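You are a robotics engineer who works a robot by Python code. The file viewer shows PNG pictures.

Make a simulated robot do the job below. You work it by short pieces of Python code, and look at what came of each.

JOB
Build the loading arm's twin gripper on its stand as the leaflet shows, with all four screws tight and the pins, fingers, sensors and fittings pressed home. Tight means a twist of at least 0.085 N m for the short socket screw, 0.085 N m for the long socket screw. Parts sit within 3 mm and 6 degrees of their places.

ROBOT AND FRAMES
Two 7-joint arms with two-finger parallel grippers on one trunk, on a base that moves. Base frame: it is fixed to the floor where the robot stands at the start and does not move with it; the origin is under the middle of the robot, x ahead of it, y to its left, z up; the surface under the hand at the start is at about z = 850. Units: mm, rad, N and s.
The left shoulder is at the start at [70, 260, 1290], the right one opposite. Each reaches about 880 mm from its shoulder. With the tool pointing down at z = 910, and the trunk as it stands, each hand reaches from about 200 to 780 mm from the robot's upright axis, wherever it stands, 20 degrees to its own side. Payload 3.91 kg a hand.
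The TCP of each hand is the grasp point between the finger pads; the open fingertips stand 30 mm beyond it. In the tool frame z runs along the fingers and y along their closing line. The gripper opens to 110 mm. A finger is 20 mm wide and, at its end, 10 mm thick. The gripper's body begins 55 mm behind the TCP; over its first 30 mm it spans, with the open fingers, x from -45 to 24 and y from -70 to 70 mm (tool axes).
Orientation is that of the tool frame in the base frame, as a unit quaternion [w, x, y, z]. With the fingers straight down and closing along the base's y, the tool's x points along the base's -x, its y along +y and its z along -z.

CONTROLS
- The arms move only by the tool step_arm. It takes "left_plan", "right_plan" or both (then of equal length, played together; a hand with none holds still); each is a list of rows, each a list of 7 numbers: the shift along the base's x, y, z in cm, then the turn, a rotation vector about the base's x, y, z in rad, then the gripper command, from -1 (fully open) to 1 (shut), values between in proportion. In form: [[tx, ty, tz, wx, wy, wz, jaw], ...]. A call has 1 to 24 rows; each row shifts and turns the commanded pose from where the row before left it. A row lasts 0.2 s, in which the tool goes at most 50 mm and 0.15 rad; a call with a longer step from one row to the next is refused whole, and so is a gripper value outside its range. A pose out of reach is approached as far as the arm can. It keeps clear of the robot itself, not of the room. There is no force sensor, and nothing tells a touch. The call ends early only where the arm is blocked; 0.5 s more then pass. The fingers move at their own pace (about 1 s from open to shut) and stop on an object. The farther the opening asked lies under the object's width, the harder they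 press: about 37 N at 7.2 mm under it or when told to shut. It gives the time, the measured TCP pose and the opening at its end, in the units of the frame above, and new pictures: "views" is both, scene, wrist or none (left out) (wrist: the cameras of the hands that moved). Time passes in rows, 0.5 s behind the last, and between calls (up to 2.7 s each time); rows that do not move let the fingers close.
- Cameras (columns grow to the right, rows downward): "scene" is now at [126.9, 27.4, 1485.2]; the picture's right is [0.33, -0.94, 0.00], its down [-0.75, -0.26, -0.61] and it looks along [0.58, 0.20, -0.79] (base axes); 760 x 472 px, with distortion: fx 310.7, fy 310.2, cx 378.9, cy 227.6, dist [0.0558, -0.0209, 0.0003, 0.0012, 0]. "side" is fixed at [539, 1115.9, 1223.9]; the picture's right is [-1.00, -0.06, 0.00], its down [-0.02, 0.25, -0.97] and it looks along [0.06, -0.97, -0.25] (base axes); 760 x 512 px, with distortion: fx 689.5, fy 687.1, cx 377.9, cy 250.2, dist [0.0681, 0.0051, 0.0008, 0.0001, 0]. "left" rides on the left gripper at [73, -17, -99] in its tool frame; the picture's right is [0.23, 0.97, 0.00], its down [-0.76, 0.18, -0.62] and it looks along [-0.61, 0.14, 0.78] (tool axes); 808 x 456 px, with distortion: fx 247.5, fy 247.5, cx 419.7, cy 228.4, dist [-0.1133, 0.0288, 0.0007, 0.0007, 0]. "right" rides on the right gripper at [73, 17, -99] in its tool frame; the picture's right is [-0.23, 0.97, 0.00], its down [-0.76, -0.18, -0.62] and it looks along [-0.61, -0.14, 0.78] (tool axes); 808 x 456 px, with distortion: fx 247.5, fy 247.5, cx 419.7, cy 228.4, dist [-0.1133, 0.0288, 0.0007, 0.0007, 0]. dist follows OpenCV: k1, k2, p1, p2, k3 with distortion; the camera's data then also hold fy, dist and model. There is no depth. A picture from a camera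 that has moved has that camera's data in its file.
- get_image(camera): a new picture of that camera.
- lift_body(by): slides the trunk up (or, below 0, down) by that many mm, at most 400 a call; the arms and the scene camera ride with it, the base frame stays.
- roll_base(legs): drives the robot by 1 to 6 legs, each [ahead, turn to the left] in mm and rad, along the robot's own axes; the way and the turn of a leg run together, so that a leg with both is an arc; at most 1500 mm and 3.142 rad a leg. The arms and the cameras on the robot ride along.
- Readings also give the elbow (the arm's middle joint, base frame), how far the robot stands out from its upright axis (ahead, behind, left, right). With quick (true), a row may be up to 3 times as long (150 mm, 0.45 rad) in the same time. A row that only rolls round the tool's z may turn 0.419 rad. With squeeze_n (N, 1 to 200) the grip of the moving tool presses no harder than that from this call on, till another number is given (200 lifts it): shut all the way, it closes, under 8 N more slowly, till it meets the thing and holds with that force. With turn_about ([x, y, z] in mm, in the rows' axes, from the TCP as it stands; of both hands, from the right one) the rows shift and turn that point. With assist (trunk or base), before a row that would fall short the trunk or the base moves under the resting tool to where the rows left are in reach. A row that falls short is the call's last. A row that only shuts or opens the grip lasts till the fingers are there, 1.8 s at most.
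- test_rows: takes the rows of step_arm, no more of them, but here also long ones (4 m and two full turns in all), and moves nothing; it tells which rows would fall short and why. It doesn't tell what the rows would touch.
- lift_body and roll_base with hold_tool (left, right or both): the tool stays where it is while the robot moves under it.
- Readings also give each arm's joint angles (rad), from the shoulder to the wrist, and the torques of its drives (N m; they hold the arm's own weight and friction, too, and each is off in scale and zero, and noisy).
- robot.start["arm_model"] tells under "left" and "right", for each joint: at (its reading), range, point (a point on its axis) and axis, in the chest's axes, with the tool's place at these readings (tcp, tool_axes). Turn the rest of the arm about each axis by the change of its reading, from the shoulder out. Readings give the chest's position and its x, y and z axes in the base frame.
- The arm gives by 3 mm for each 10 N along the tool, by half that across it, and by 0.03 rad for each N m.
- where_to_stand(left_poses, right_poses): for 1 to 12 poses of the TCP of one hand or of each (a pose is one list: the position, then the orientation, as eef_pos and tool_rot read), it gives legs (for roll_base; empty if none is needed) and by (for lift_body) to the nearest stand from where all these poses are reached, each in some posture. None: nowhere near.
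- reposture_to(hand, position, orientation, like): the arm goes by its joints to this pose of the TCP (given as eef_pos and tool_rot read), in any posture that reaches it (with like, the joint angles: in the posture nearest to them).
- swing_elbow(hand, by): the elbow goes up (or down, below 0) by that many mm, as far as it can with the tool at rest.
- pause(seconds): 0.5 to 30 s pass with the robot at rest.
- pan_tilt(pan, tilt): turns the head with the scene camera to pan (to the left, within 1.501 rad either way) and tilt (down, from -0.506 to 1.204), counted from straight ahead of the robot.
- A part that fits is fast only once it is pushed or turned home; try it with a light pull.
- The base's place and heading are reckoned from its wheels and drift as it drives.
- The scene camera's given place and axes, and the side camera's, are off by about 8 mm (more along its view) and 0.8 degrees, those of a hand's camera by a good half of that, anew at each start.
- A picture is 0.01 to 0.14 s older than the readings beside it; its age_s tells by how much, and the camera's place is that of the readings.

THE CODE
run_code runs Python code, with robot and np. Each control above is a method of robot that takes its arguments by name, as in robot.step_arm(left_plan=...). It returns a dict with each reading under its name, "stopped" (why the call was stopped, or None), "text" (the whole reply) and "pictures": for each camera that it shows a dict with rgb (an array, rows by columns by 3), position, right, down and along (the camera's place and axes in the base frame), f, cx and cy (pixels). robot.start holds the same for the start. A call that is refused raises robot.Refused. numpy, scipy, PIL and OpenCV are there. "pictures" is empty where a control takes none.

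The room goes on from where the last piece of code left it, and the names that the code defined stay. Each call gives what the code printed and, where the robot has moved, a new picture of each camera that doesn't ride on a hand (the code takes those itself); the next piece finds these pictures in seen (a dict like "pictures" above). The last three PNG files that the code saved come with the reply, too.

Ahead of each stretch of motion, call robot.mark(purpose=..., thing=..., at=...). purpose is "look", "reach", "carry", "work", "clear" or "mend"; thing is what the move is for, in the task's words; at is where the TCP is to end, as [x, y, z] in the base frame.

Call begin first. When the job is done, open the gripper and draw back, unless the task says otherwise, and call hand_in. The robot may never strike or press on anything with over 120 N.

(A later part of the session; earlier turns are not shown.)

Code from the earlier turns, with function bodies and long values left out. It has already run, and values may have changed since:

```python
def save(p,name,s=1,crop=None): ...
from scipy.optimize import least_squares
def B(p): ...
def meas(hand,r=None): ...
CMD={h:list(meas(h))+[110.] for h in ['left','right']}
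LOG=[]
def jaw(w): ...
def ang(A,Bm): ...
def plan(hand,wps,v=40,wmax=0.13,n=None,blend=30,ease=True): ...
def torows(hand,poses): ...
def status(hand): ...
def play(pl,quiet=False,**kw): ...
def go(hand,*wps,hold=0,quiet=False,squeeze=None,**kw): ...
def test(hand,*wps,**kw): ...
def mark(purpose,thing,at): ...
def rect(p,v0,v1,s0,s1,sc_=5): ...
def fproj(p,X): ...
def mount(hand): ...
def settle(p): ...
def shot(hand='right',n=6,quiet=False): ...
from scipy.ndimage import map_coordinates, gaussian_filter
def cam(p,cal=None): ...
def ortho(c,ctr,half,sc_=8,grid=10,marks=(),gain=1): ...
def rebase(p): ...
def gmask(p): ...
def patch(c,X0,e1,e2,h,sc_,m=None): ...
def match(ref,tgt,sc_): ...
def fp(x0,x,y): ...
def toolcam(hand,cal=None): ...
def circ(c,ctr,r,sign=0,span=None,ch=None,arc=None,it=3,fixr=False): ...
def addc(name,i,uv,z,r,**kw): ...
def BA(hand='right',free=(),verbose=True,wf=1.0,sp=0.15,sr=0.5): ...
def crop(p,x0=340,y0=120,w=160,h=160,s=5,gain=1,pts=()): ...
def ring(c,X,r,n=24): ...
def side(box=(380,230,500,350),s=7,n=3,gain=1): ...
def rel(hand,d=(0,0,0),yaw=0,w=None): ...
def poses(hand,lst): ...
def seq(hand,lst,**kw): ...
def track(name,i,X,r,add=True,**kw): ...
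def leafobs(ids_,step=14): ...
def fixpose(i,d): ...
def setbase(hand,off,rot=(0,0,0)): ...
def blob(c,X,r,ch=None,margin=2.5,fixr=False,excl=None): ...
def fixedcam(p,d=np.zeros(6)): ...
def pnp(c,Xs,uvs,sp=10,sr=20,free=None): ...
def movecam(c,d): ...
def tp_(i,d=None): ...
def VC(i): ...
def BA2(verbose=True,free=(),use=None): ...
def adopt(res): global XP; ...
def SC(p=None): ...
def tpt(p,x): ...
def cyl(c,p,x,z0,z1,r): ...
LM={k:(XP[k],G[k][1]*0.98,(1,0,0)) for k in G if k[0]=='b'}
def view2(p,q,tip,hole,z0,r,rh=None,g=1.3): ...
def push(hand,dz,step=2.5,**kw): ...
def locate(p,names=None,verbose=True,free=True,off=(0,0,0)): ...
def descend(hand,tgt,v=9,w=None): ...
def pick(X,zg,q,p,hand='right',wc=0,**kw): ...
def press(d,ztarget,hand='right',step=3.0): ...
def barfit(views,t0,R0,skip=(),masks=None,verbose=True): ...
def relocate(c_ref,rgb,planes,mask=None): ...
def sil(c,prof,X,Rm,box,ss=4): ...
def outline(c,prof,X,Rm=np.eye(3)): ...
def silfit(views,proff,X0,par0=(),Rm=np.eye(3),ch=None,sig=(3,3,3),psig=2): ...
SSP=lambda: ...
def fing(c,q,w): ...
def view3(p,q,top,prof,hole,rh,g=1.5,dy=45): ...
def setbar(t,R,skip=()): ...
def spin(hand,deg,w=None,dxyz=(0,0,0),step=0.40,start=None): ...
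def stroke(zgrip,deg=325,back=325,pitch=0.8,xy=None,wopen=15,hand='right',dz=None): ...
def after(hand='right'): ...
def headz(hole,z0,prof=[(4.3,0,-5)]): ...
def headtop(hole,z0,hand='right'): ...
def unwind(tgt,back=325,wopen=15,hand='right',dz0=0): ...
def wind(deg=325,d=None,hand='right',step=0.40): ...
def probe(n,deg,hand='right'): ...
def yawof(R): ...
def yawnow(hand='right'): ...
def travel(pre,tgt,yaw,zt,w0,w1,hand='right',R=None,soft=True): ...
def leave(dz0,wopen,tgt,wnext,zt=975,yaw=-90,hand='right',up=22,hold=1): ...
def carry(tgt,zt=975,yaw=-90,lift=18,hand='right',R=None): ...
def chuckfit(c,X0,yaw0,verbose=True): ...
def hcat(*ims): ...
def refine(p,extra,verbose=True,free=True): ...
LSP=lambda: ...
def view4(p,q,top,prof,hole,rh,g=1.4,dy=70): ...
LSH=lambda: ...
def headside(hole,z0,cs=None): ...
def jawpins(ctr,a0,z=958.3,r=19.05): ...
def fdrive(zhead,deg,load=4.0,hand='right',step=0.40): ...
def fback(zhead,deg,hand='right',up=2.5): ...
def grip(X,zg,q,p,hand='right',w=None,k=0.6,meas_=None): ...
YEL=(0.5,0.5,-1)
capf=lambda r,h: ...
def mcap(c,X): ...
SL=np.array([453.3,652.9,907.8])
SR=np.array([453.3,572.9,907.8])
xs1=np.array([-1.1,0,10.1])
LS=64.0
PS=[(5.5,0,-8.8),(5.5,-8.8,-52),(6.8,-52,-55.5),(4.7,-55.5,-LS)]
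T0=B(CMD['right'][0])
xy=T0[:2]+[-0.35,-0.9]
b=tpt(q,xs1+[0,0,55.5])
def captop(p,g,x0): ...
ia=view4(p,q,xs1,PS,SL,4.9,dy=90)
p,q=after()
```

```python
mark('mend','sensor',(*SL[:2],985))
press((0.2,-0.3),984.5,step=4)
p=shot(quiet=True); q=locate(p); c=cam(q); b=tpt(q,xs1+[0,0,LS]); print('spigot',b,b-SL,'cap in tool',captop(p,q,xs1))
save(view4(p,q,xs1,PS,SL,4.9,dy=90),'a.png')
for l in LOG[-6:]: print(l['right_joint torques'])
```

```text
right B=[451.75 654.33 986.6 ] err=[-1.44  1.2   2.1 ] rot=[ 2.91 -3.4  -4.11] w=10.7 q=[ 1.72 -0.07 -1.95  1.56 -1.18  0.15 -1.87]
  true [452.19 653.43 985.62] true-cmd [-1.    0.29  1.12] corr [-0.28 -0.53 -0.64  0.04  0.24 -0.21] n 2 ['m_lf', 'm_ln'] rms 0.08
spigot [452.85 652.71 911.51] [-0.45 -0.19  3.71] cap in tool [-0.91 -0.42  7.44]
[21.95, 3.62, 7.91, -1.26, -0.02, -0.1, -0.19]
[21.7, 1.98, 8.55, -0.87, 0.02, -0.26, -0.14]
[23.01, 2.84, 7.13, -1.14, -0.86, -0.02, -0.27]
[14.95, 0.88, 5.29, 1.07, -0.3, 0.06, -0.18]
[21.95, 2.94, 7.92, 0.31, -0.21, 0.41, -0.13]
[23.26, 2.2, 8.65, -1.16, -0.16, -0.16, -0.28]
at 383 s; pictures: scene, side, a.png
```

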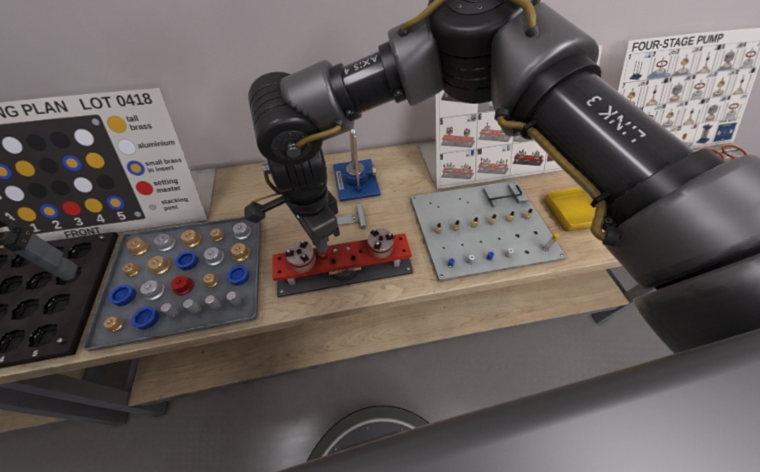

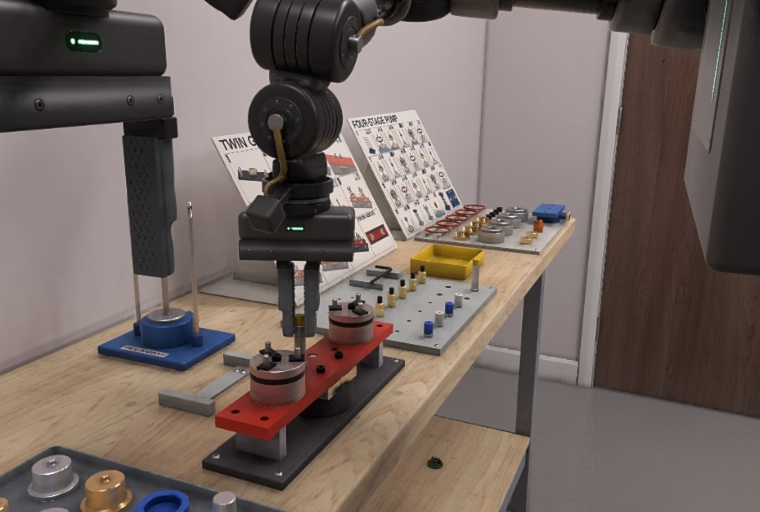

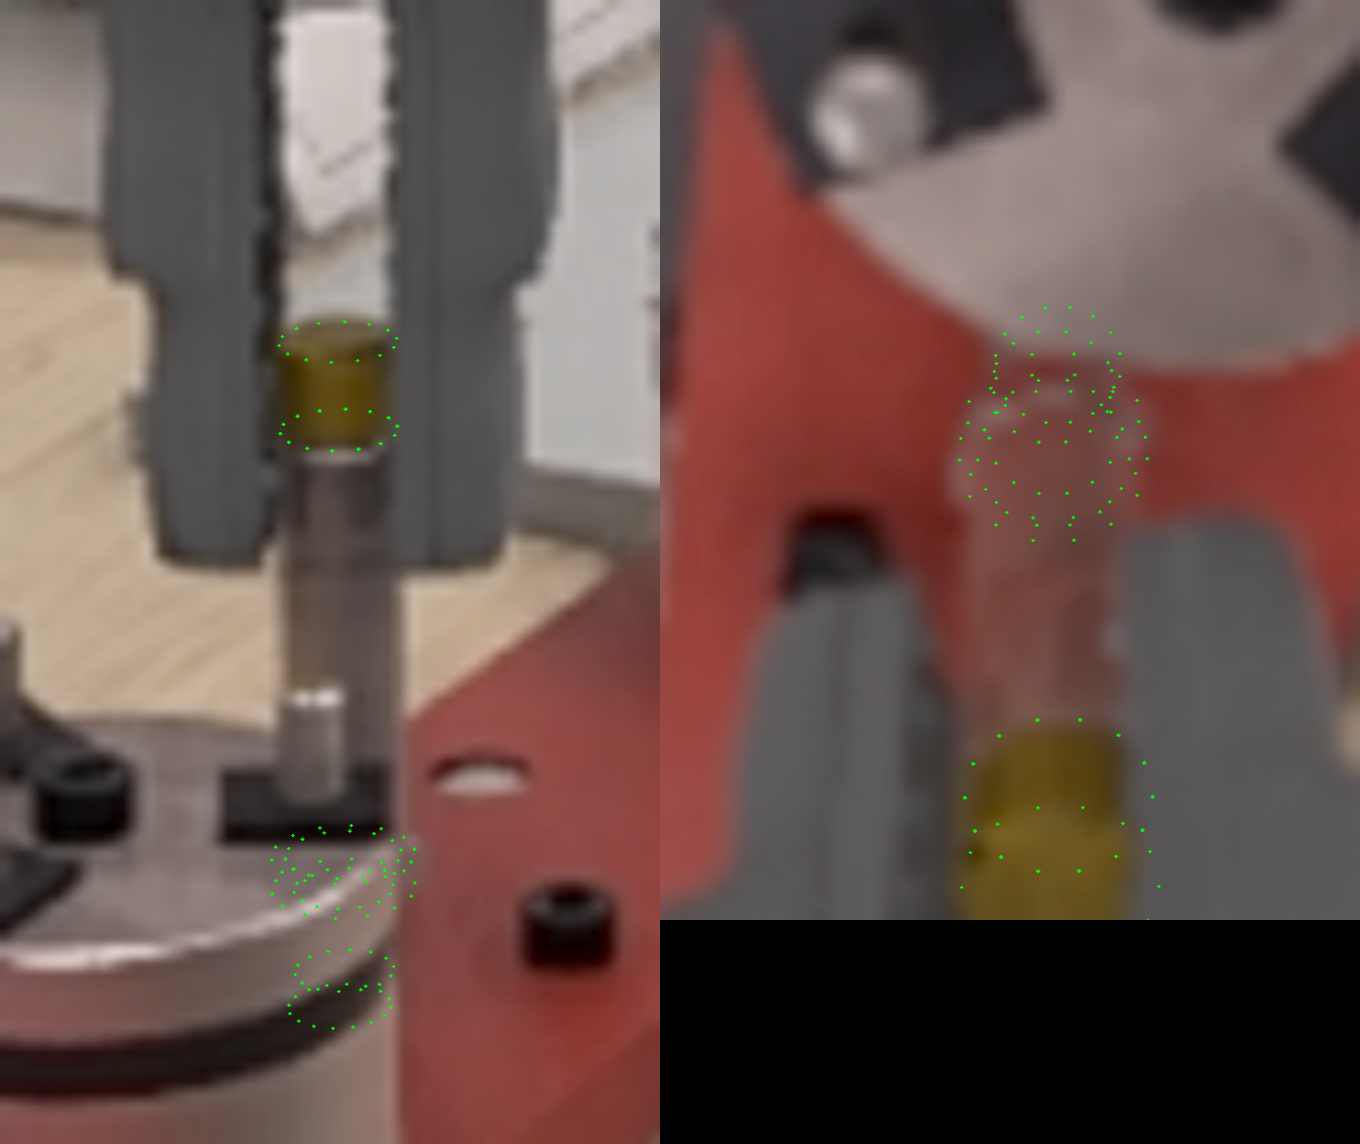

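```python
mark('work','sensor',(*SL[:2],973))
T0=B(CMD['right'][0]); xy=T0[:2]+[0.15,0.25]
seq('right',[((*xy,z),None,None) for z in (983,980.5,977.5,974.5,971.5,968.5,965.5,962.5,962.5)])
p,q=after(); print('collar',tpt(q,xs1+[0,0,55.5])-SL,'cap in tool',captop(p,q,xs1))
save(view4(p,q,xs1,PS,SL,4.9,dy=90),'a.png')
```

```text
right B=[452.91 654.65 973.3 ] err=[-0.43  1.27 10.8 ] rot=[ 3.19 -7.86 -5.48] w=10.7 q=[ 1.69 -0.08 -1.97  1.53 -1.16  0.13 -1.88]
true [452.44 654.28 973.38] cmd [453.34 653.39 962.5 ] rotlag [ 5.2  -6.85 -7.25] tq [11.7, 0.27, 2.94, 0.71, 0.5, -0.2, -0.14] w 10.7 q7 -1.881
collar [ 0.02  0.71 -0.02] cap in tool [-0.91 -0.41  7.49]
at 385 s; pictures: scene, side, a.png
```

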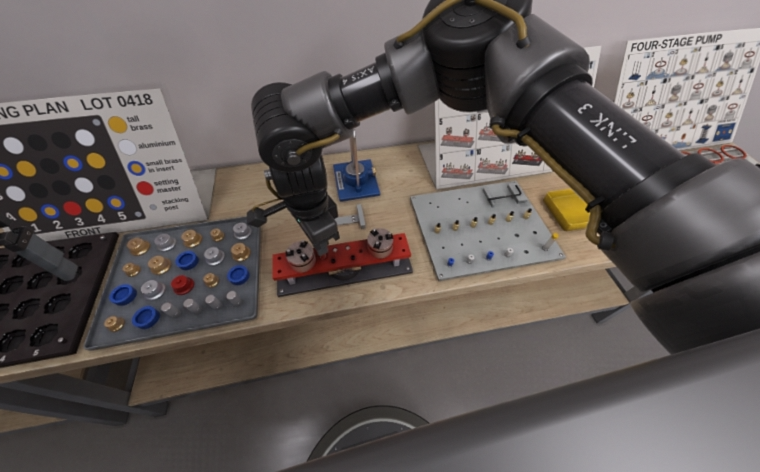

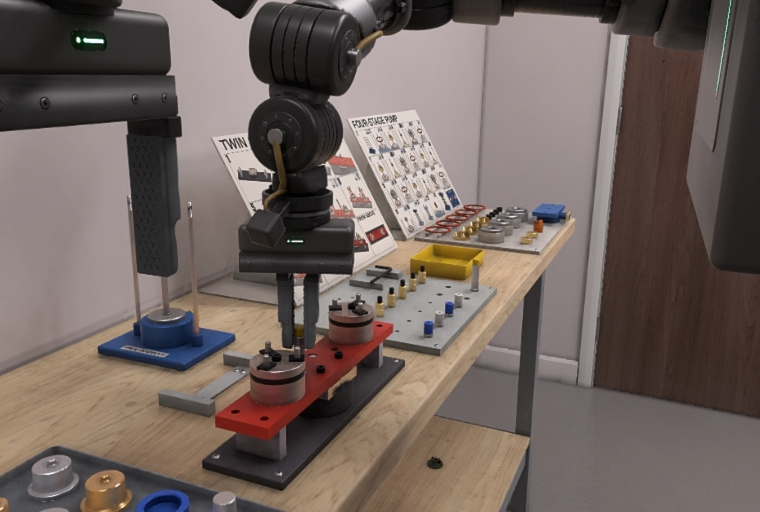

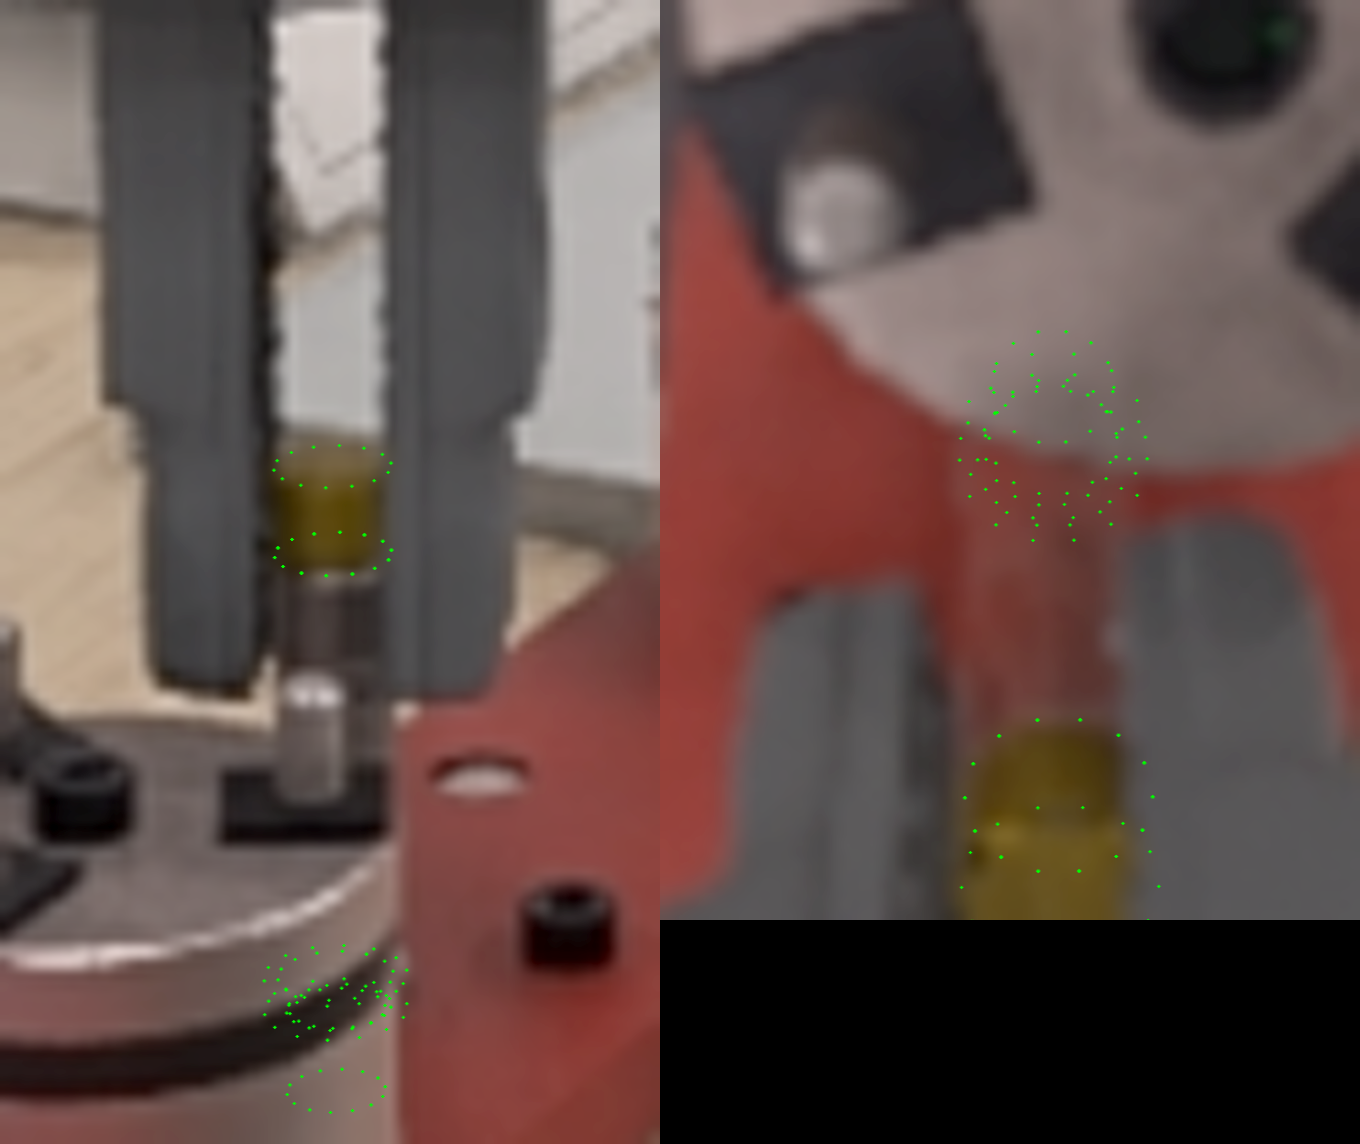

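```python
def sshift(a,b,X,hw=14,up=45,dn=0):
    """shift (mm, sideways and up) of the patch above X between two side pictures"""
    u=fproj(a,X); x0,y0=int(u[0]),int(u[1]); A=a['rgb'][y0-up:y0+dn,x0-hw:x0+hw].astype(np.float32).mean(2); Bm=b['rgb'].astype(np.float32).mean(2)
    yy,xx=np.mgrid[y0-up:y0+dn,x0-hw:x0+hw]
    def f(d):
        I=map_coordinates(Bm,[yy+d[1],xx+d[0]],order=3).ravel(); M=np.c_[I,np.ones(I.size)]; return M@np.linalg.lstsq(M,A.ravel(),rcond=None)[0]-A.ravel()
    best=min((least_squares(f,[0,s],loss='soft_l1',f_scale=3,diff_step=None) for s in (0,-2,-4,2)),key=lambda s:s.cost)
    k=(fproj(a,np.array(X)+[0,0,1])-u)[1]; return best.x[0]/abs(k),best.x[1]/k
sA=SC(); qa=q
press((0,0),974.4,step=4)
p,q=after(); sB=SC(); print('collar',tpt(q,xs1+[0,0,55.5])-SL,'hand rose',sshift(sA,sB,qa['Tb']+[0,0,60],hw=55,up=35))
save(view4(p,q,xs1,PS,SL,4.9,dy=90),'a.png')
```

```text
right B=[453.13 654.63 973.2 ] err=[-0.21  1.24 -1.2 ] rot=[ 1.84 -0.78 -4.11] w=10.7 q=[ 1.7  -0.08 -1.97  1.54 -1.16  0.13 -1.88]
true [452.72 654.28 973.39] cmd [453.34 653.39 974.4 ] rotlag [ 4.83 -4.17 -4.25] tq [25.12, 3.18, 9.35, -0.72, -0.11, -0.24, -0.26] w 10.7 q7 -1.878
collar [ 0.14  0.7  -0.01] hand rose (np.float64(0.0), np.float64(-0.0))
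at 386 s; pictures: scene, side, a.png
```

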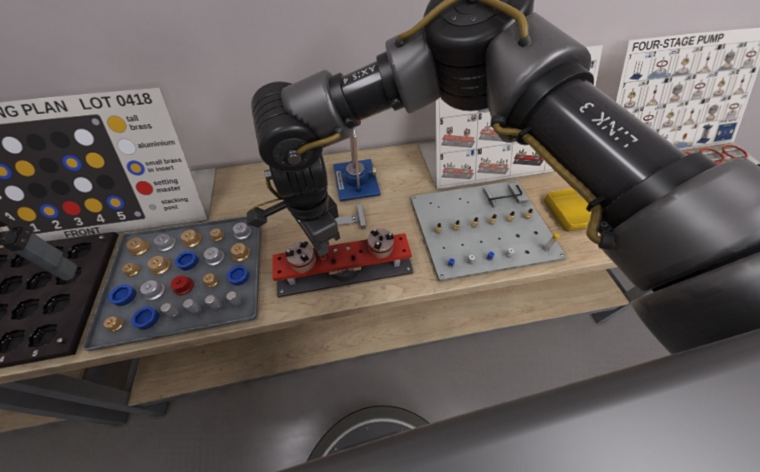

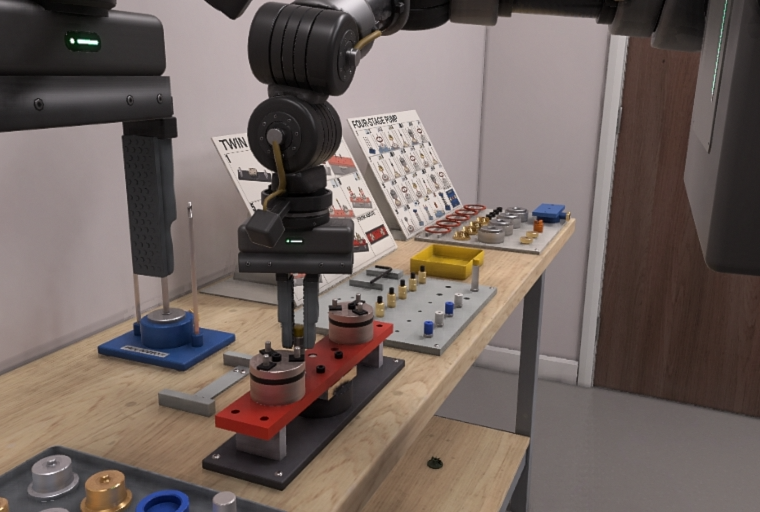

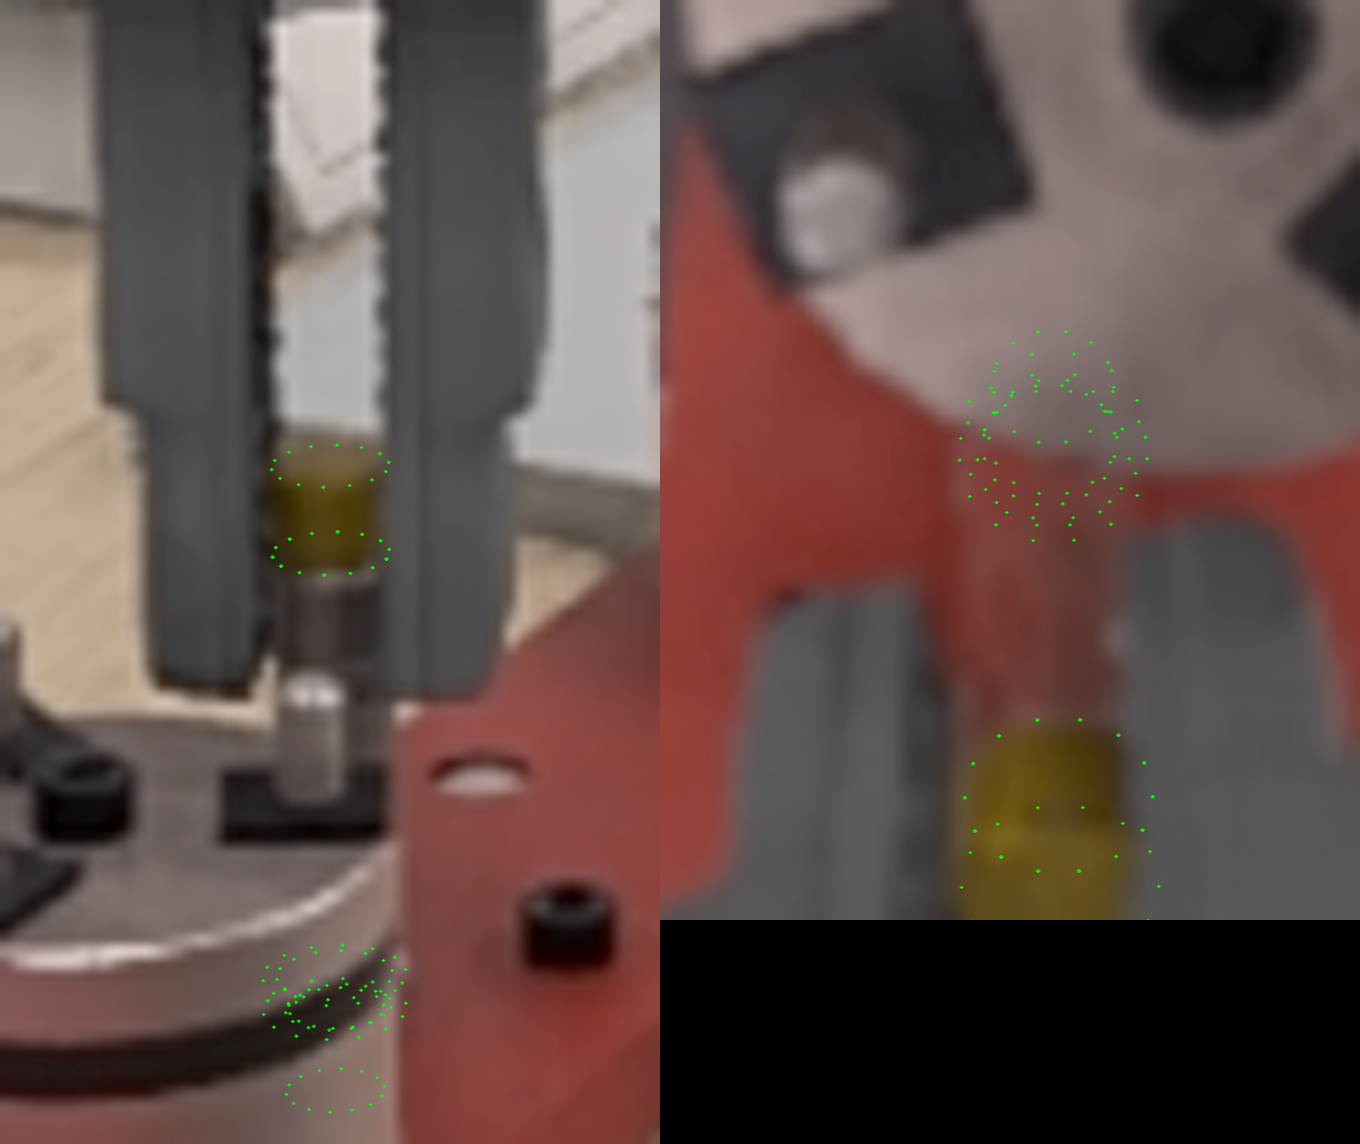

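```python
def sshift(a,b,X,hw=14,up=45,dn=0):
    """shift (mm, sideways and up) of the patch above X between two side pictures"""
    u=fproj(a,X); x0,y0=int(u[0]),int(u[1]); A=a['rgb'][y0-up:y0+dn,x0-hw:x0+hw].astype(float).mean(2); Bm=b['rgb'].astype(float).mean(2)[y0-up-20:y0+dn+20,x0-hw-20:x0+hw+20]
    yy,xx=np.mgrid[20:20+up+dn,20:20+2*hw].astype(float)
    def f(d):
        I=map_coordinates(Bm,[yy+d[1]-10,xx+d[0]-10],order=3).ravel(); M=np.c_[I,np.ones(I.size)]; return M@np.linalg.lstsq(M,A.ravel(),rcond=None)[0]-A.ravel()
    best=min((least_squares(f,[10,10+s],loss='soft_l1',f_scale=3,diff_step=1e-3) for s in (0,-2,-4,2)),key=lambda s:s.cost)
    k=(fproj(a,np.array(X)+[0,0,1])-u)[1]; return np.array([(best.x[0]-10)/abs(k),(best.x[1]-10)/k])
print(sshift(sA,sB,qa['Tb']+[0,0,60],hw=55,up=35))
LM.pop('m_sl',None)
S2=np.array([407.3,147.8,916.0])
T0=B(CMD['right'][0]); mark('clear','sensor',T0+[0,0,25])
T1=np.array([T0[0],T0[1],972.8])
pre=poses('right',[(T1,None,0),(T1,None,17),(None,None,17),(T1+[0,0,8],None,17),(T1+[0,0,18],None,17),(T1+[0,0,29],None,17)])
play({'right':pre},quiet=True) if False else None
mark('reach','sensor',S2+[0,0,10])
travel(pre,S2+[1.0,0.5,40],-66,1008,17,20)
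p=shot(quiet=True); q=locate(p); c=cam(q); X2=mcap(c,S2)
save(hcat(crop(p,360,130,130,120,5,1.2,outline(c,PS[:3],X2))),'a.png')
cs=SC(); u=fproj(cs,SL+[0,0,40]); save(crop(cs,int(u[0])-40,int(u[1])-30,80,70,10,1.2,outline(cs,PS[:1],SL+[0,0,55.5])),'b.png')
```

```text
[-0.6   0.04]
right B=[406.31 146.19 955.8 ] err=[-1.99 -2.11 -0.2 ] rot=[ 0.    0.   -4.11] w=19.7 q=[ 1.84  1.2  -2.21  1.91 -1.18 -0.03 -2.83]
  true [406.21 146.78 955.77] true-cmd [-2.09 -1.52 -0.23] corr [-0.57  0.47  1.03 -0.23  0.3   2.86] n 5 ['white2', 't_pin1', 't_pin2', 't_d3', 't_s1'] rms 0.13
  cap [407.34 148.01 915.99] rms 8.6
at 392 s; pictures: scene, side, a.png, b.png
```

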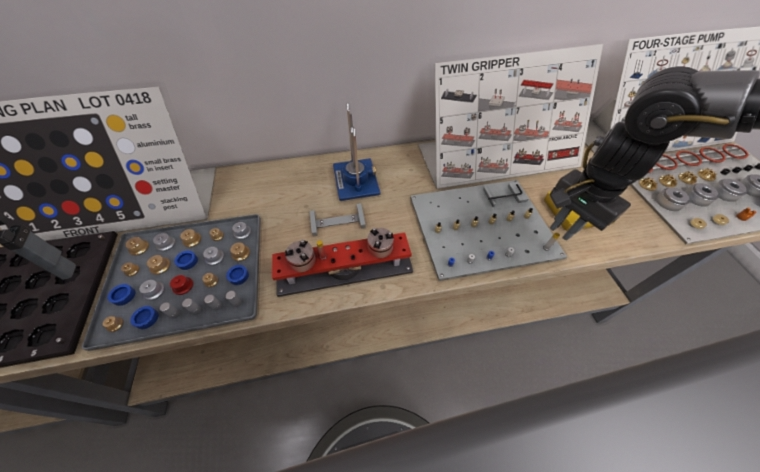

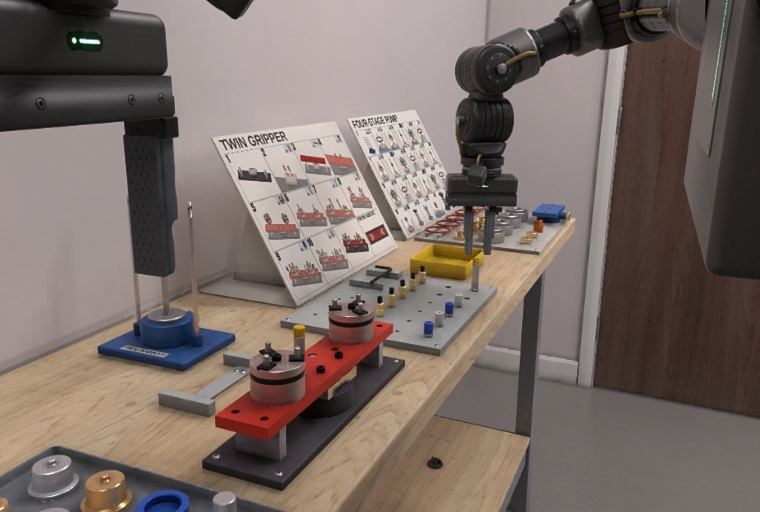

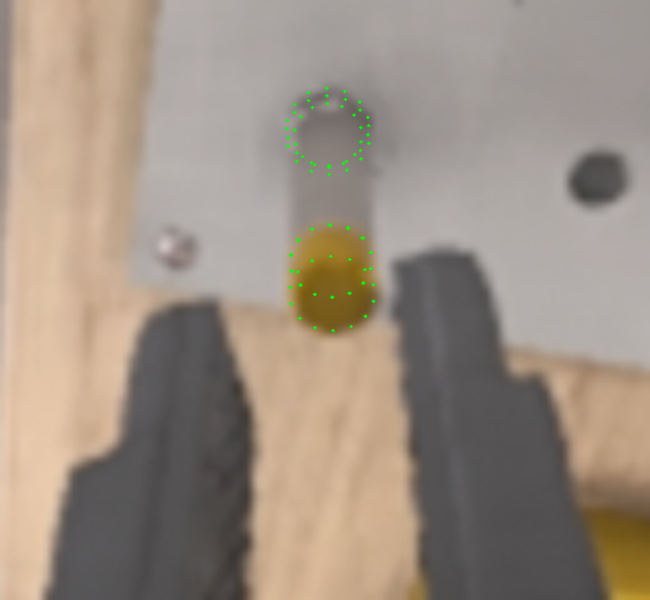

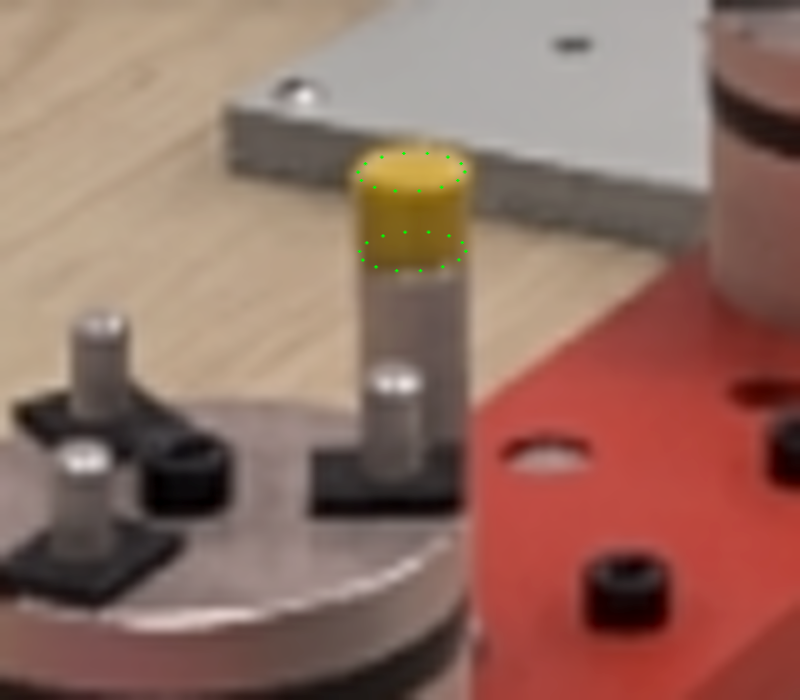

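```python
S2=np.array([407.3,147.9,916.0])
mark('reach','sensor',(*S2[:2],926))
p,g,xs2=grip(S2,926.0,q,p,w=20,k=0.9,meas_=mcap)
ia=crop(p,380,140,90,110,7,1.3,outline(cam(g),PS[:3],tpt(g,xs2)))
assert 10<p['w']<11.5
mark('carry','sensor',(*SR[:2],975))
carry((SR[0]+0.3,SR[1]+0.0,992),zt=1046,yaw=-66,lift=20)
LM['t_s2']=(np.array([407.3,147.8,860.7]),4.9,None)
p=shot(quiet=True); q=locate(p); c=cam(q); xs2[1]=0
b=tpt(q,xs2+[0,0,LS]); print('spigot',b,b-SR)
save(ia,'b.png'); save(view4(p,q,xs2,PS,SR,4.9,dy=90),'a.png')
```

```text
cap [407.05 147.95 915.98] rms 8.5
  before shutting, off by [0.63 0.64 0.34]
  true [407.86 148.53 926.48] true-cmd [-0.69 -0.1   0.61] corr [-0.41  0.37  0.59 -0.03  0.03  2.12] n 5 ['white2', 't_pin1', 't_pin2', 't_d3', 't_s1'] rms 0.10
  part in tool [-0.2  -0.96 10.5 ] w 10.8
right B=[451.07 573.64 992.  ] err=[-2.53  0.74  0.  ] rot=[-1.06  2.62 -4.11] w=10.8 q=[ 1.75  0.13 -1.97  1.77 -1.17  0.11 -1.88]
  true [452.8  573.44 991.86] true-cmd [-0.8   0.54 -0.14] corr [ 0.89 -0.03  0.66  0.11  0.   -0.05] n 2 ['m_pl', 'm_pr'] rms 0.06
spigot [452.74 573.23 917.36] [-0.56  0.33  9.56]
at 398 s; pictures: scene, side, b.png, a.png
```

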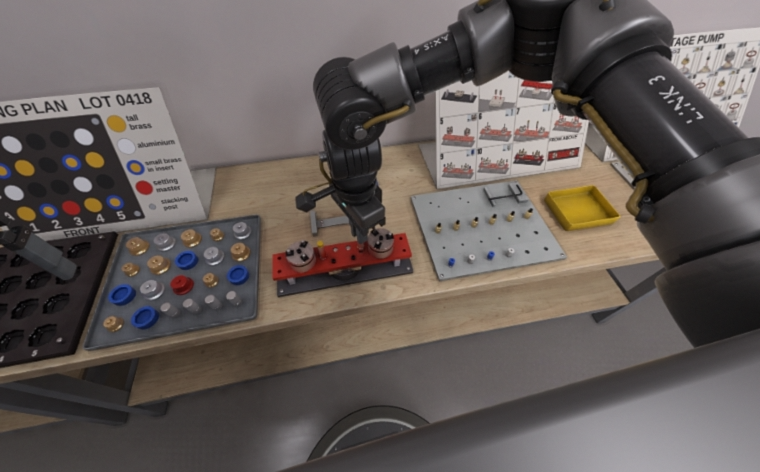

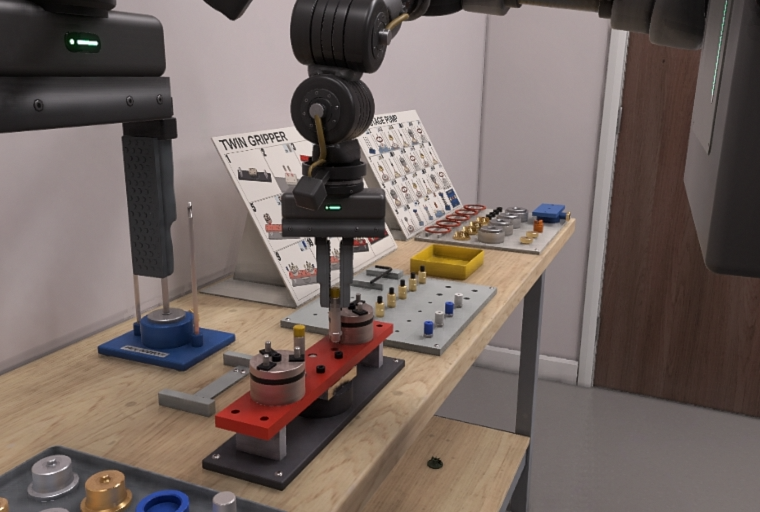

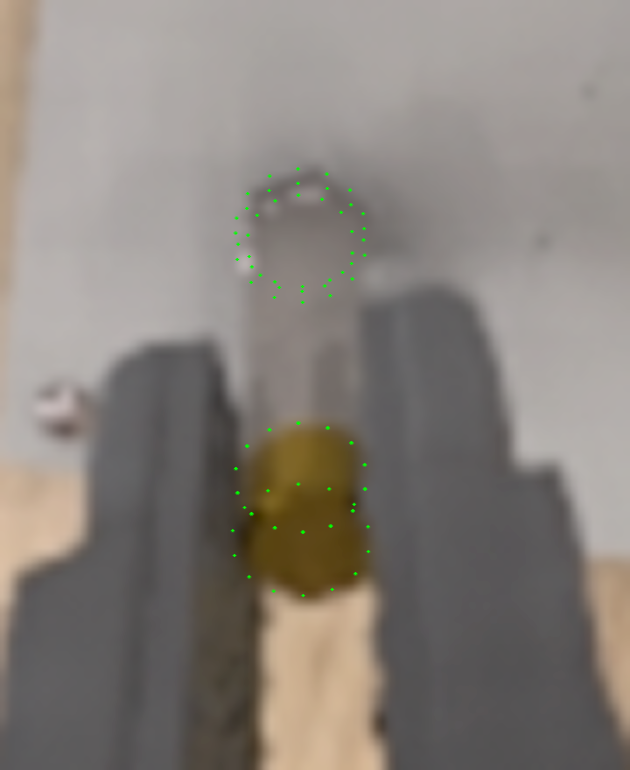

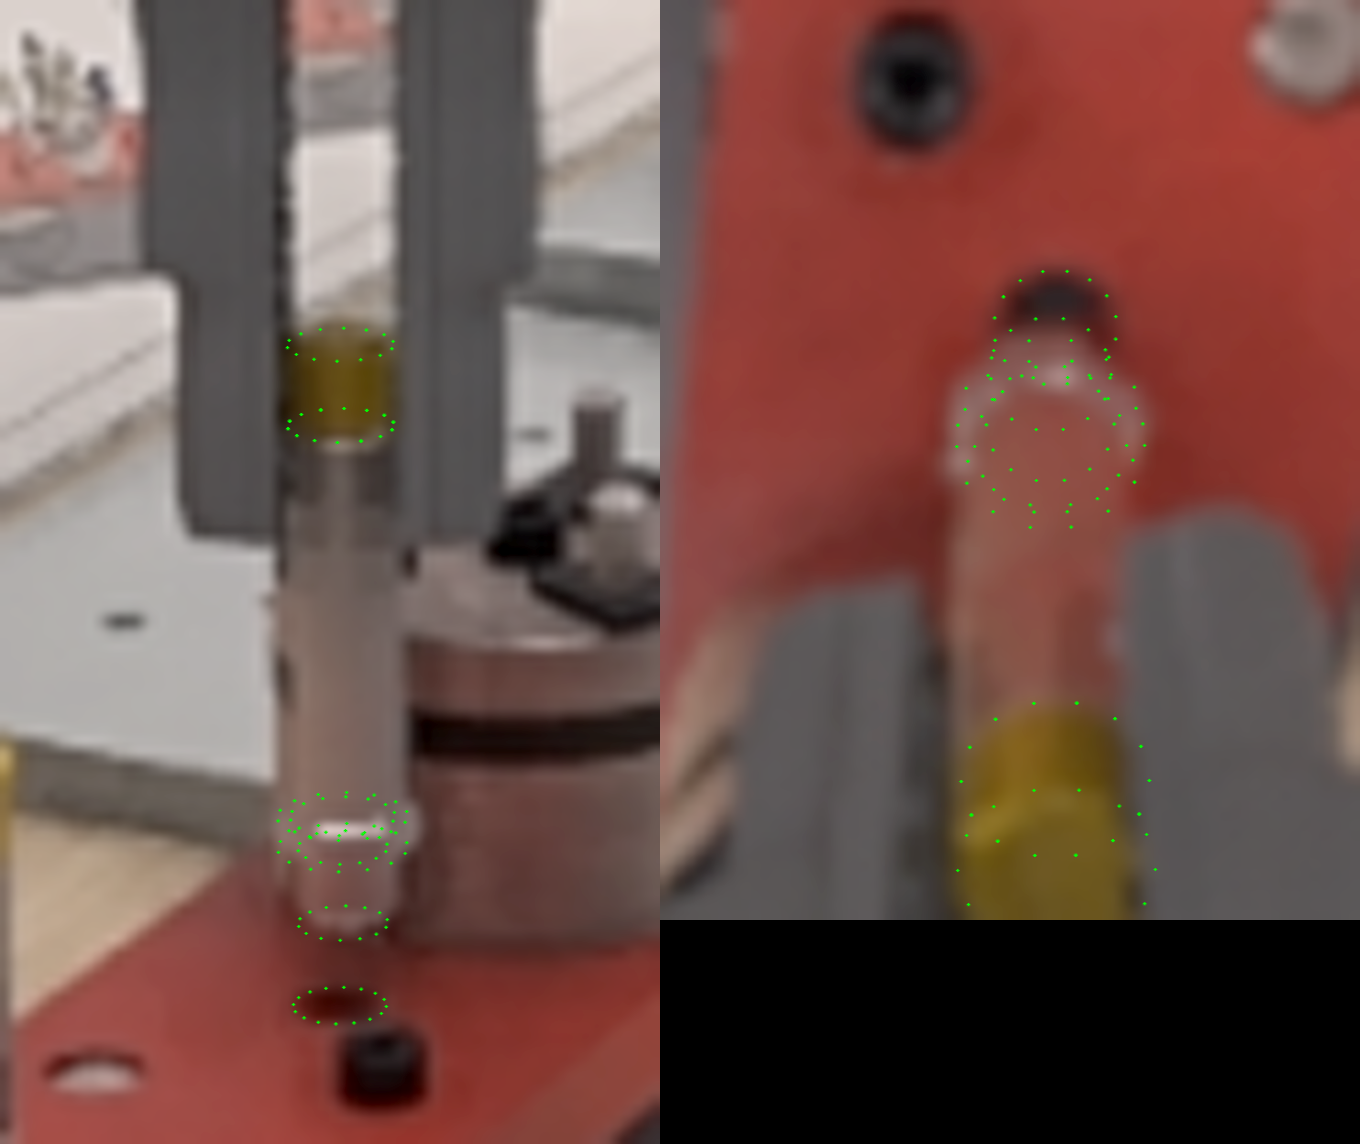

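```python
xs2=np.array([-0.7,-0.15,10.4])
b=tpt(q,xs2+[0,0,LS]); d=SR-b; print(d)
T0=B(CMD['right'][0]); xy=T0[:2]+d[:2]
seq('right',[((*xy,T0[2]+dz),None,None) for dz in (-3.5,-6.5,-7.8)])
p=shot(quiet=True); q=locate(p); b=tpt(q,xs2+[0,0,LS]); print('spigot',b-SR)
save(view4(p,q,xs2,PS,SR,4.9,dy=90),'a.png')
```

```text
[ 0.5   0.18 -9.66]
right B=[453.01 573.28 985.1 ] err=[-1.09  0.2   0.9 ] rot=[ 0.    0.   -4.11] w=10.8 q=[ 1.74  0.13 -1.98  1.76 -1.16  0.09 -1.89]
  true [453.3  572.93 984.9 ] true-cmd [-0.8  -0.15  0.7 ] corr [ 0.33 -0.44 -0.6  -0.01  0.09 -0.49] n 2 ['m_pl', 'm_pr'] rms 0.15
spigot [ 0.06 -0.78  2.7 ]
at 399 s; pictures: scene, side, a.png
```

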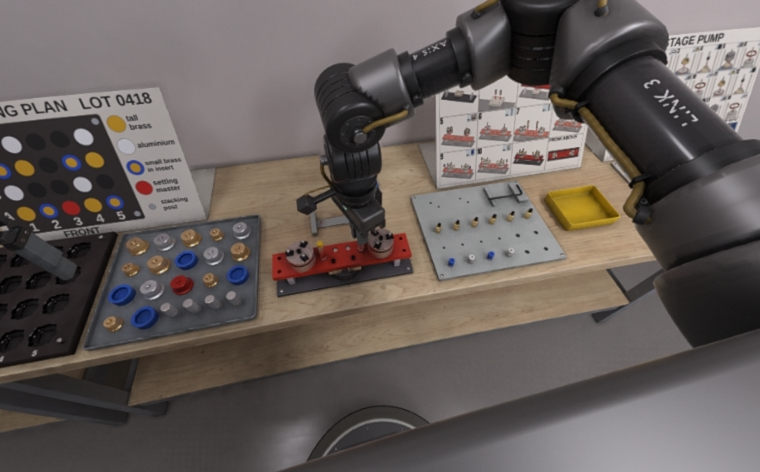

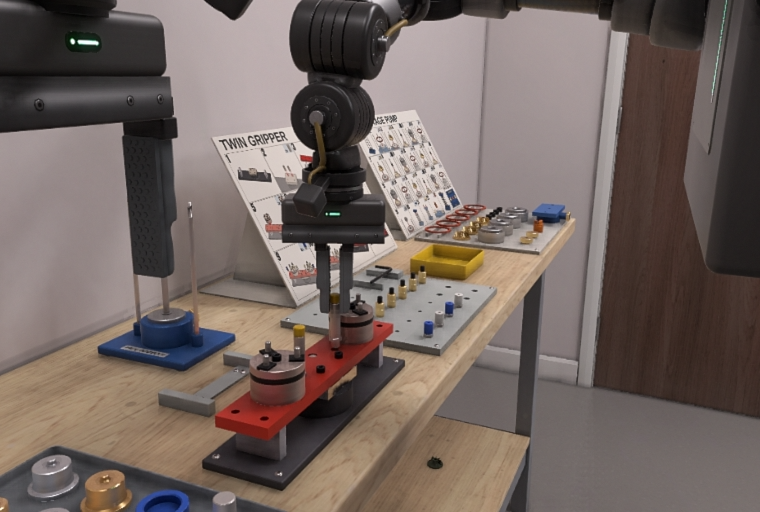

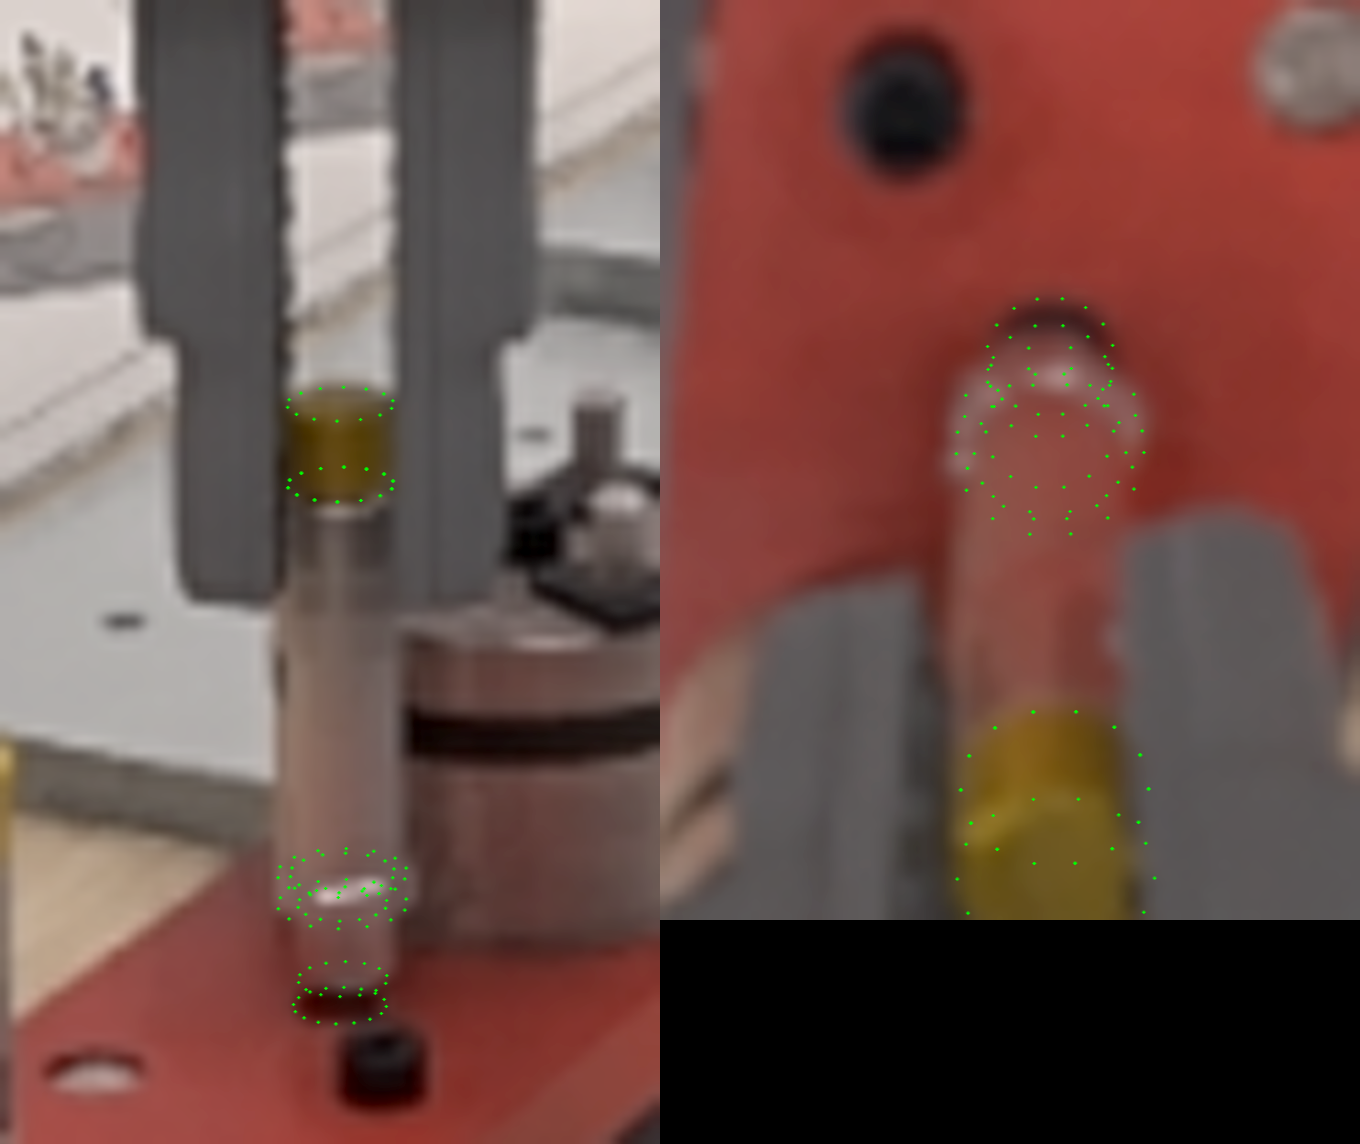

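```python
mark('work','sensor',(*SR[:2],973.7))
T0=B(CMD['right'][0]); xy=T0[:2]+[0.1,0.7]
seq('right',[((*xy,z),None,None) for z in (983.4,981.5,978.5,975.5)])
zm=B(meas('right')[0])[2]; print('z read',zm)
assert zm<979
seq('right',[((*xy,z),None,None) for z in (972.3,969,965.8,962.8,962.8)])
p,q=after(); print('collar',tpt(q,xs2+[0,0,55.5])-SR); sA=SC(); qa=q
save(view4(p,q,xs2,PS,SR,4.9,dy=90),'a.png')
press((0,0),q['Tb'][2]+1.2,step=4)
p,q=after(); sB=SC(); print('collar',tpt(q,xs2+[0,0,55.5])-SR,'hand rose',sshift(sA,sB,qa['Tb']+[0,0,60],hw=50,up=35))
save(view4(p,q,xs2,PS,SR,4.9,dy=90),'b.png')
```

```text
right B=[453.62 573.94 976.2 ] err=[-0.58  0.15  0.7 ] rot=[-0.78 -1.84 -4.11] w=10.8 q=[ 1.72  0.12 -1.99  1.75 -1.16  0.08 -1.89]
z read 976.1999999999999
right B=[452.58 572.7  974.  ] err=[-1.62 -1.08 11.2 ] rot=[ 0.29 -4.46 -5.48] w=10.8 q=[ 1.71  0.12 -1.99  1.74 -1.15  0.07 -1.9 ]
true [453.07 573.75 973.76] cmd [454.2  573.78 962.8 ] rotlag [-1.5  -3.91 -4.68] tq [12.07, -0.96, 3.26, 0.47, 0.72, -0.13, -0.26] w 10.8 q7 -1.899
collar [0.17 0.05 0.06]
right B=[452.81 572.68 973.8 ] err=[-1.39 -1.11 -1.16] rot=[ 0.    0.   -4.11] w=10.8 q=[ 1.72  0.12 -1.99  1.75 -1.16  0.07 -1.89]
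true [453.32 573.83 974.15] cmd [454.2  573.78 974.96] rotlag [-1.1   1.24 -3.22] tq [25.37, 1.82, 9.53, 0.09, -0.08, -0.29, -0.27] w 10.8 q7 -1.894
collar [0.08 0.16 0.45] hand rose [-0.54 -0.14]
at 402 s; pictures: scene, side, a.png, b.png
```

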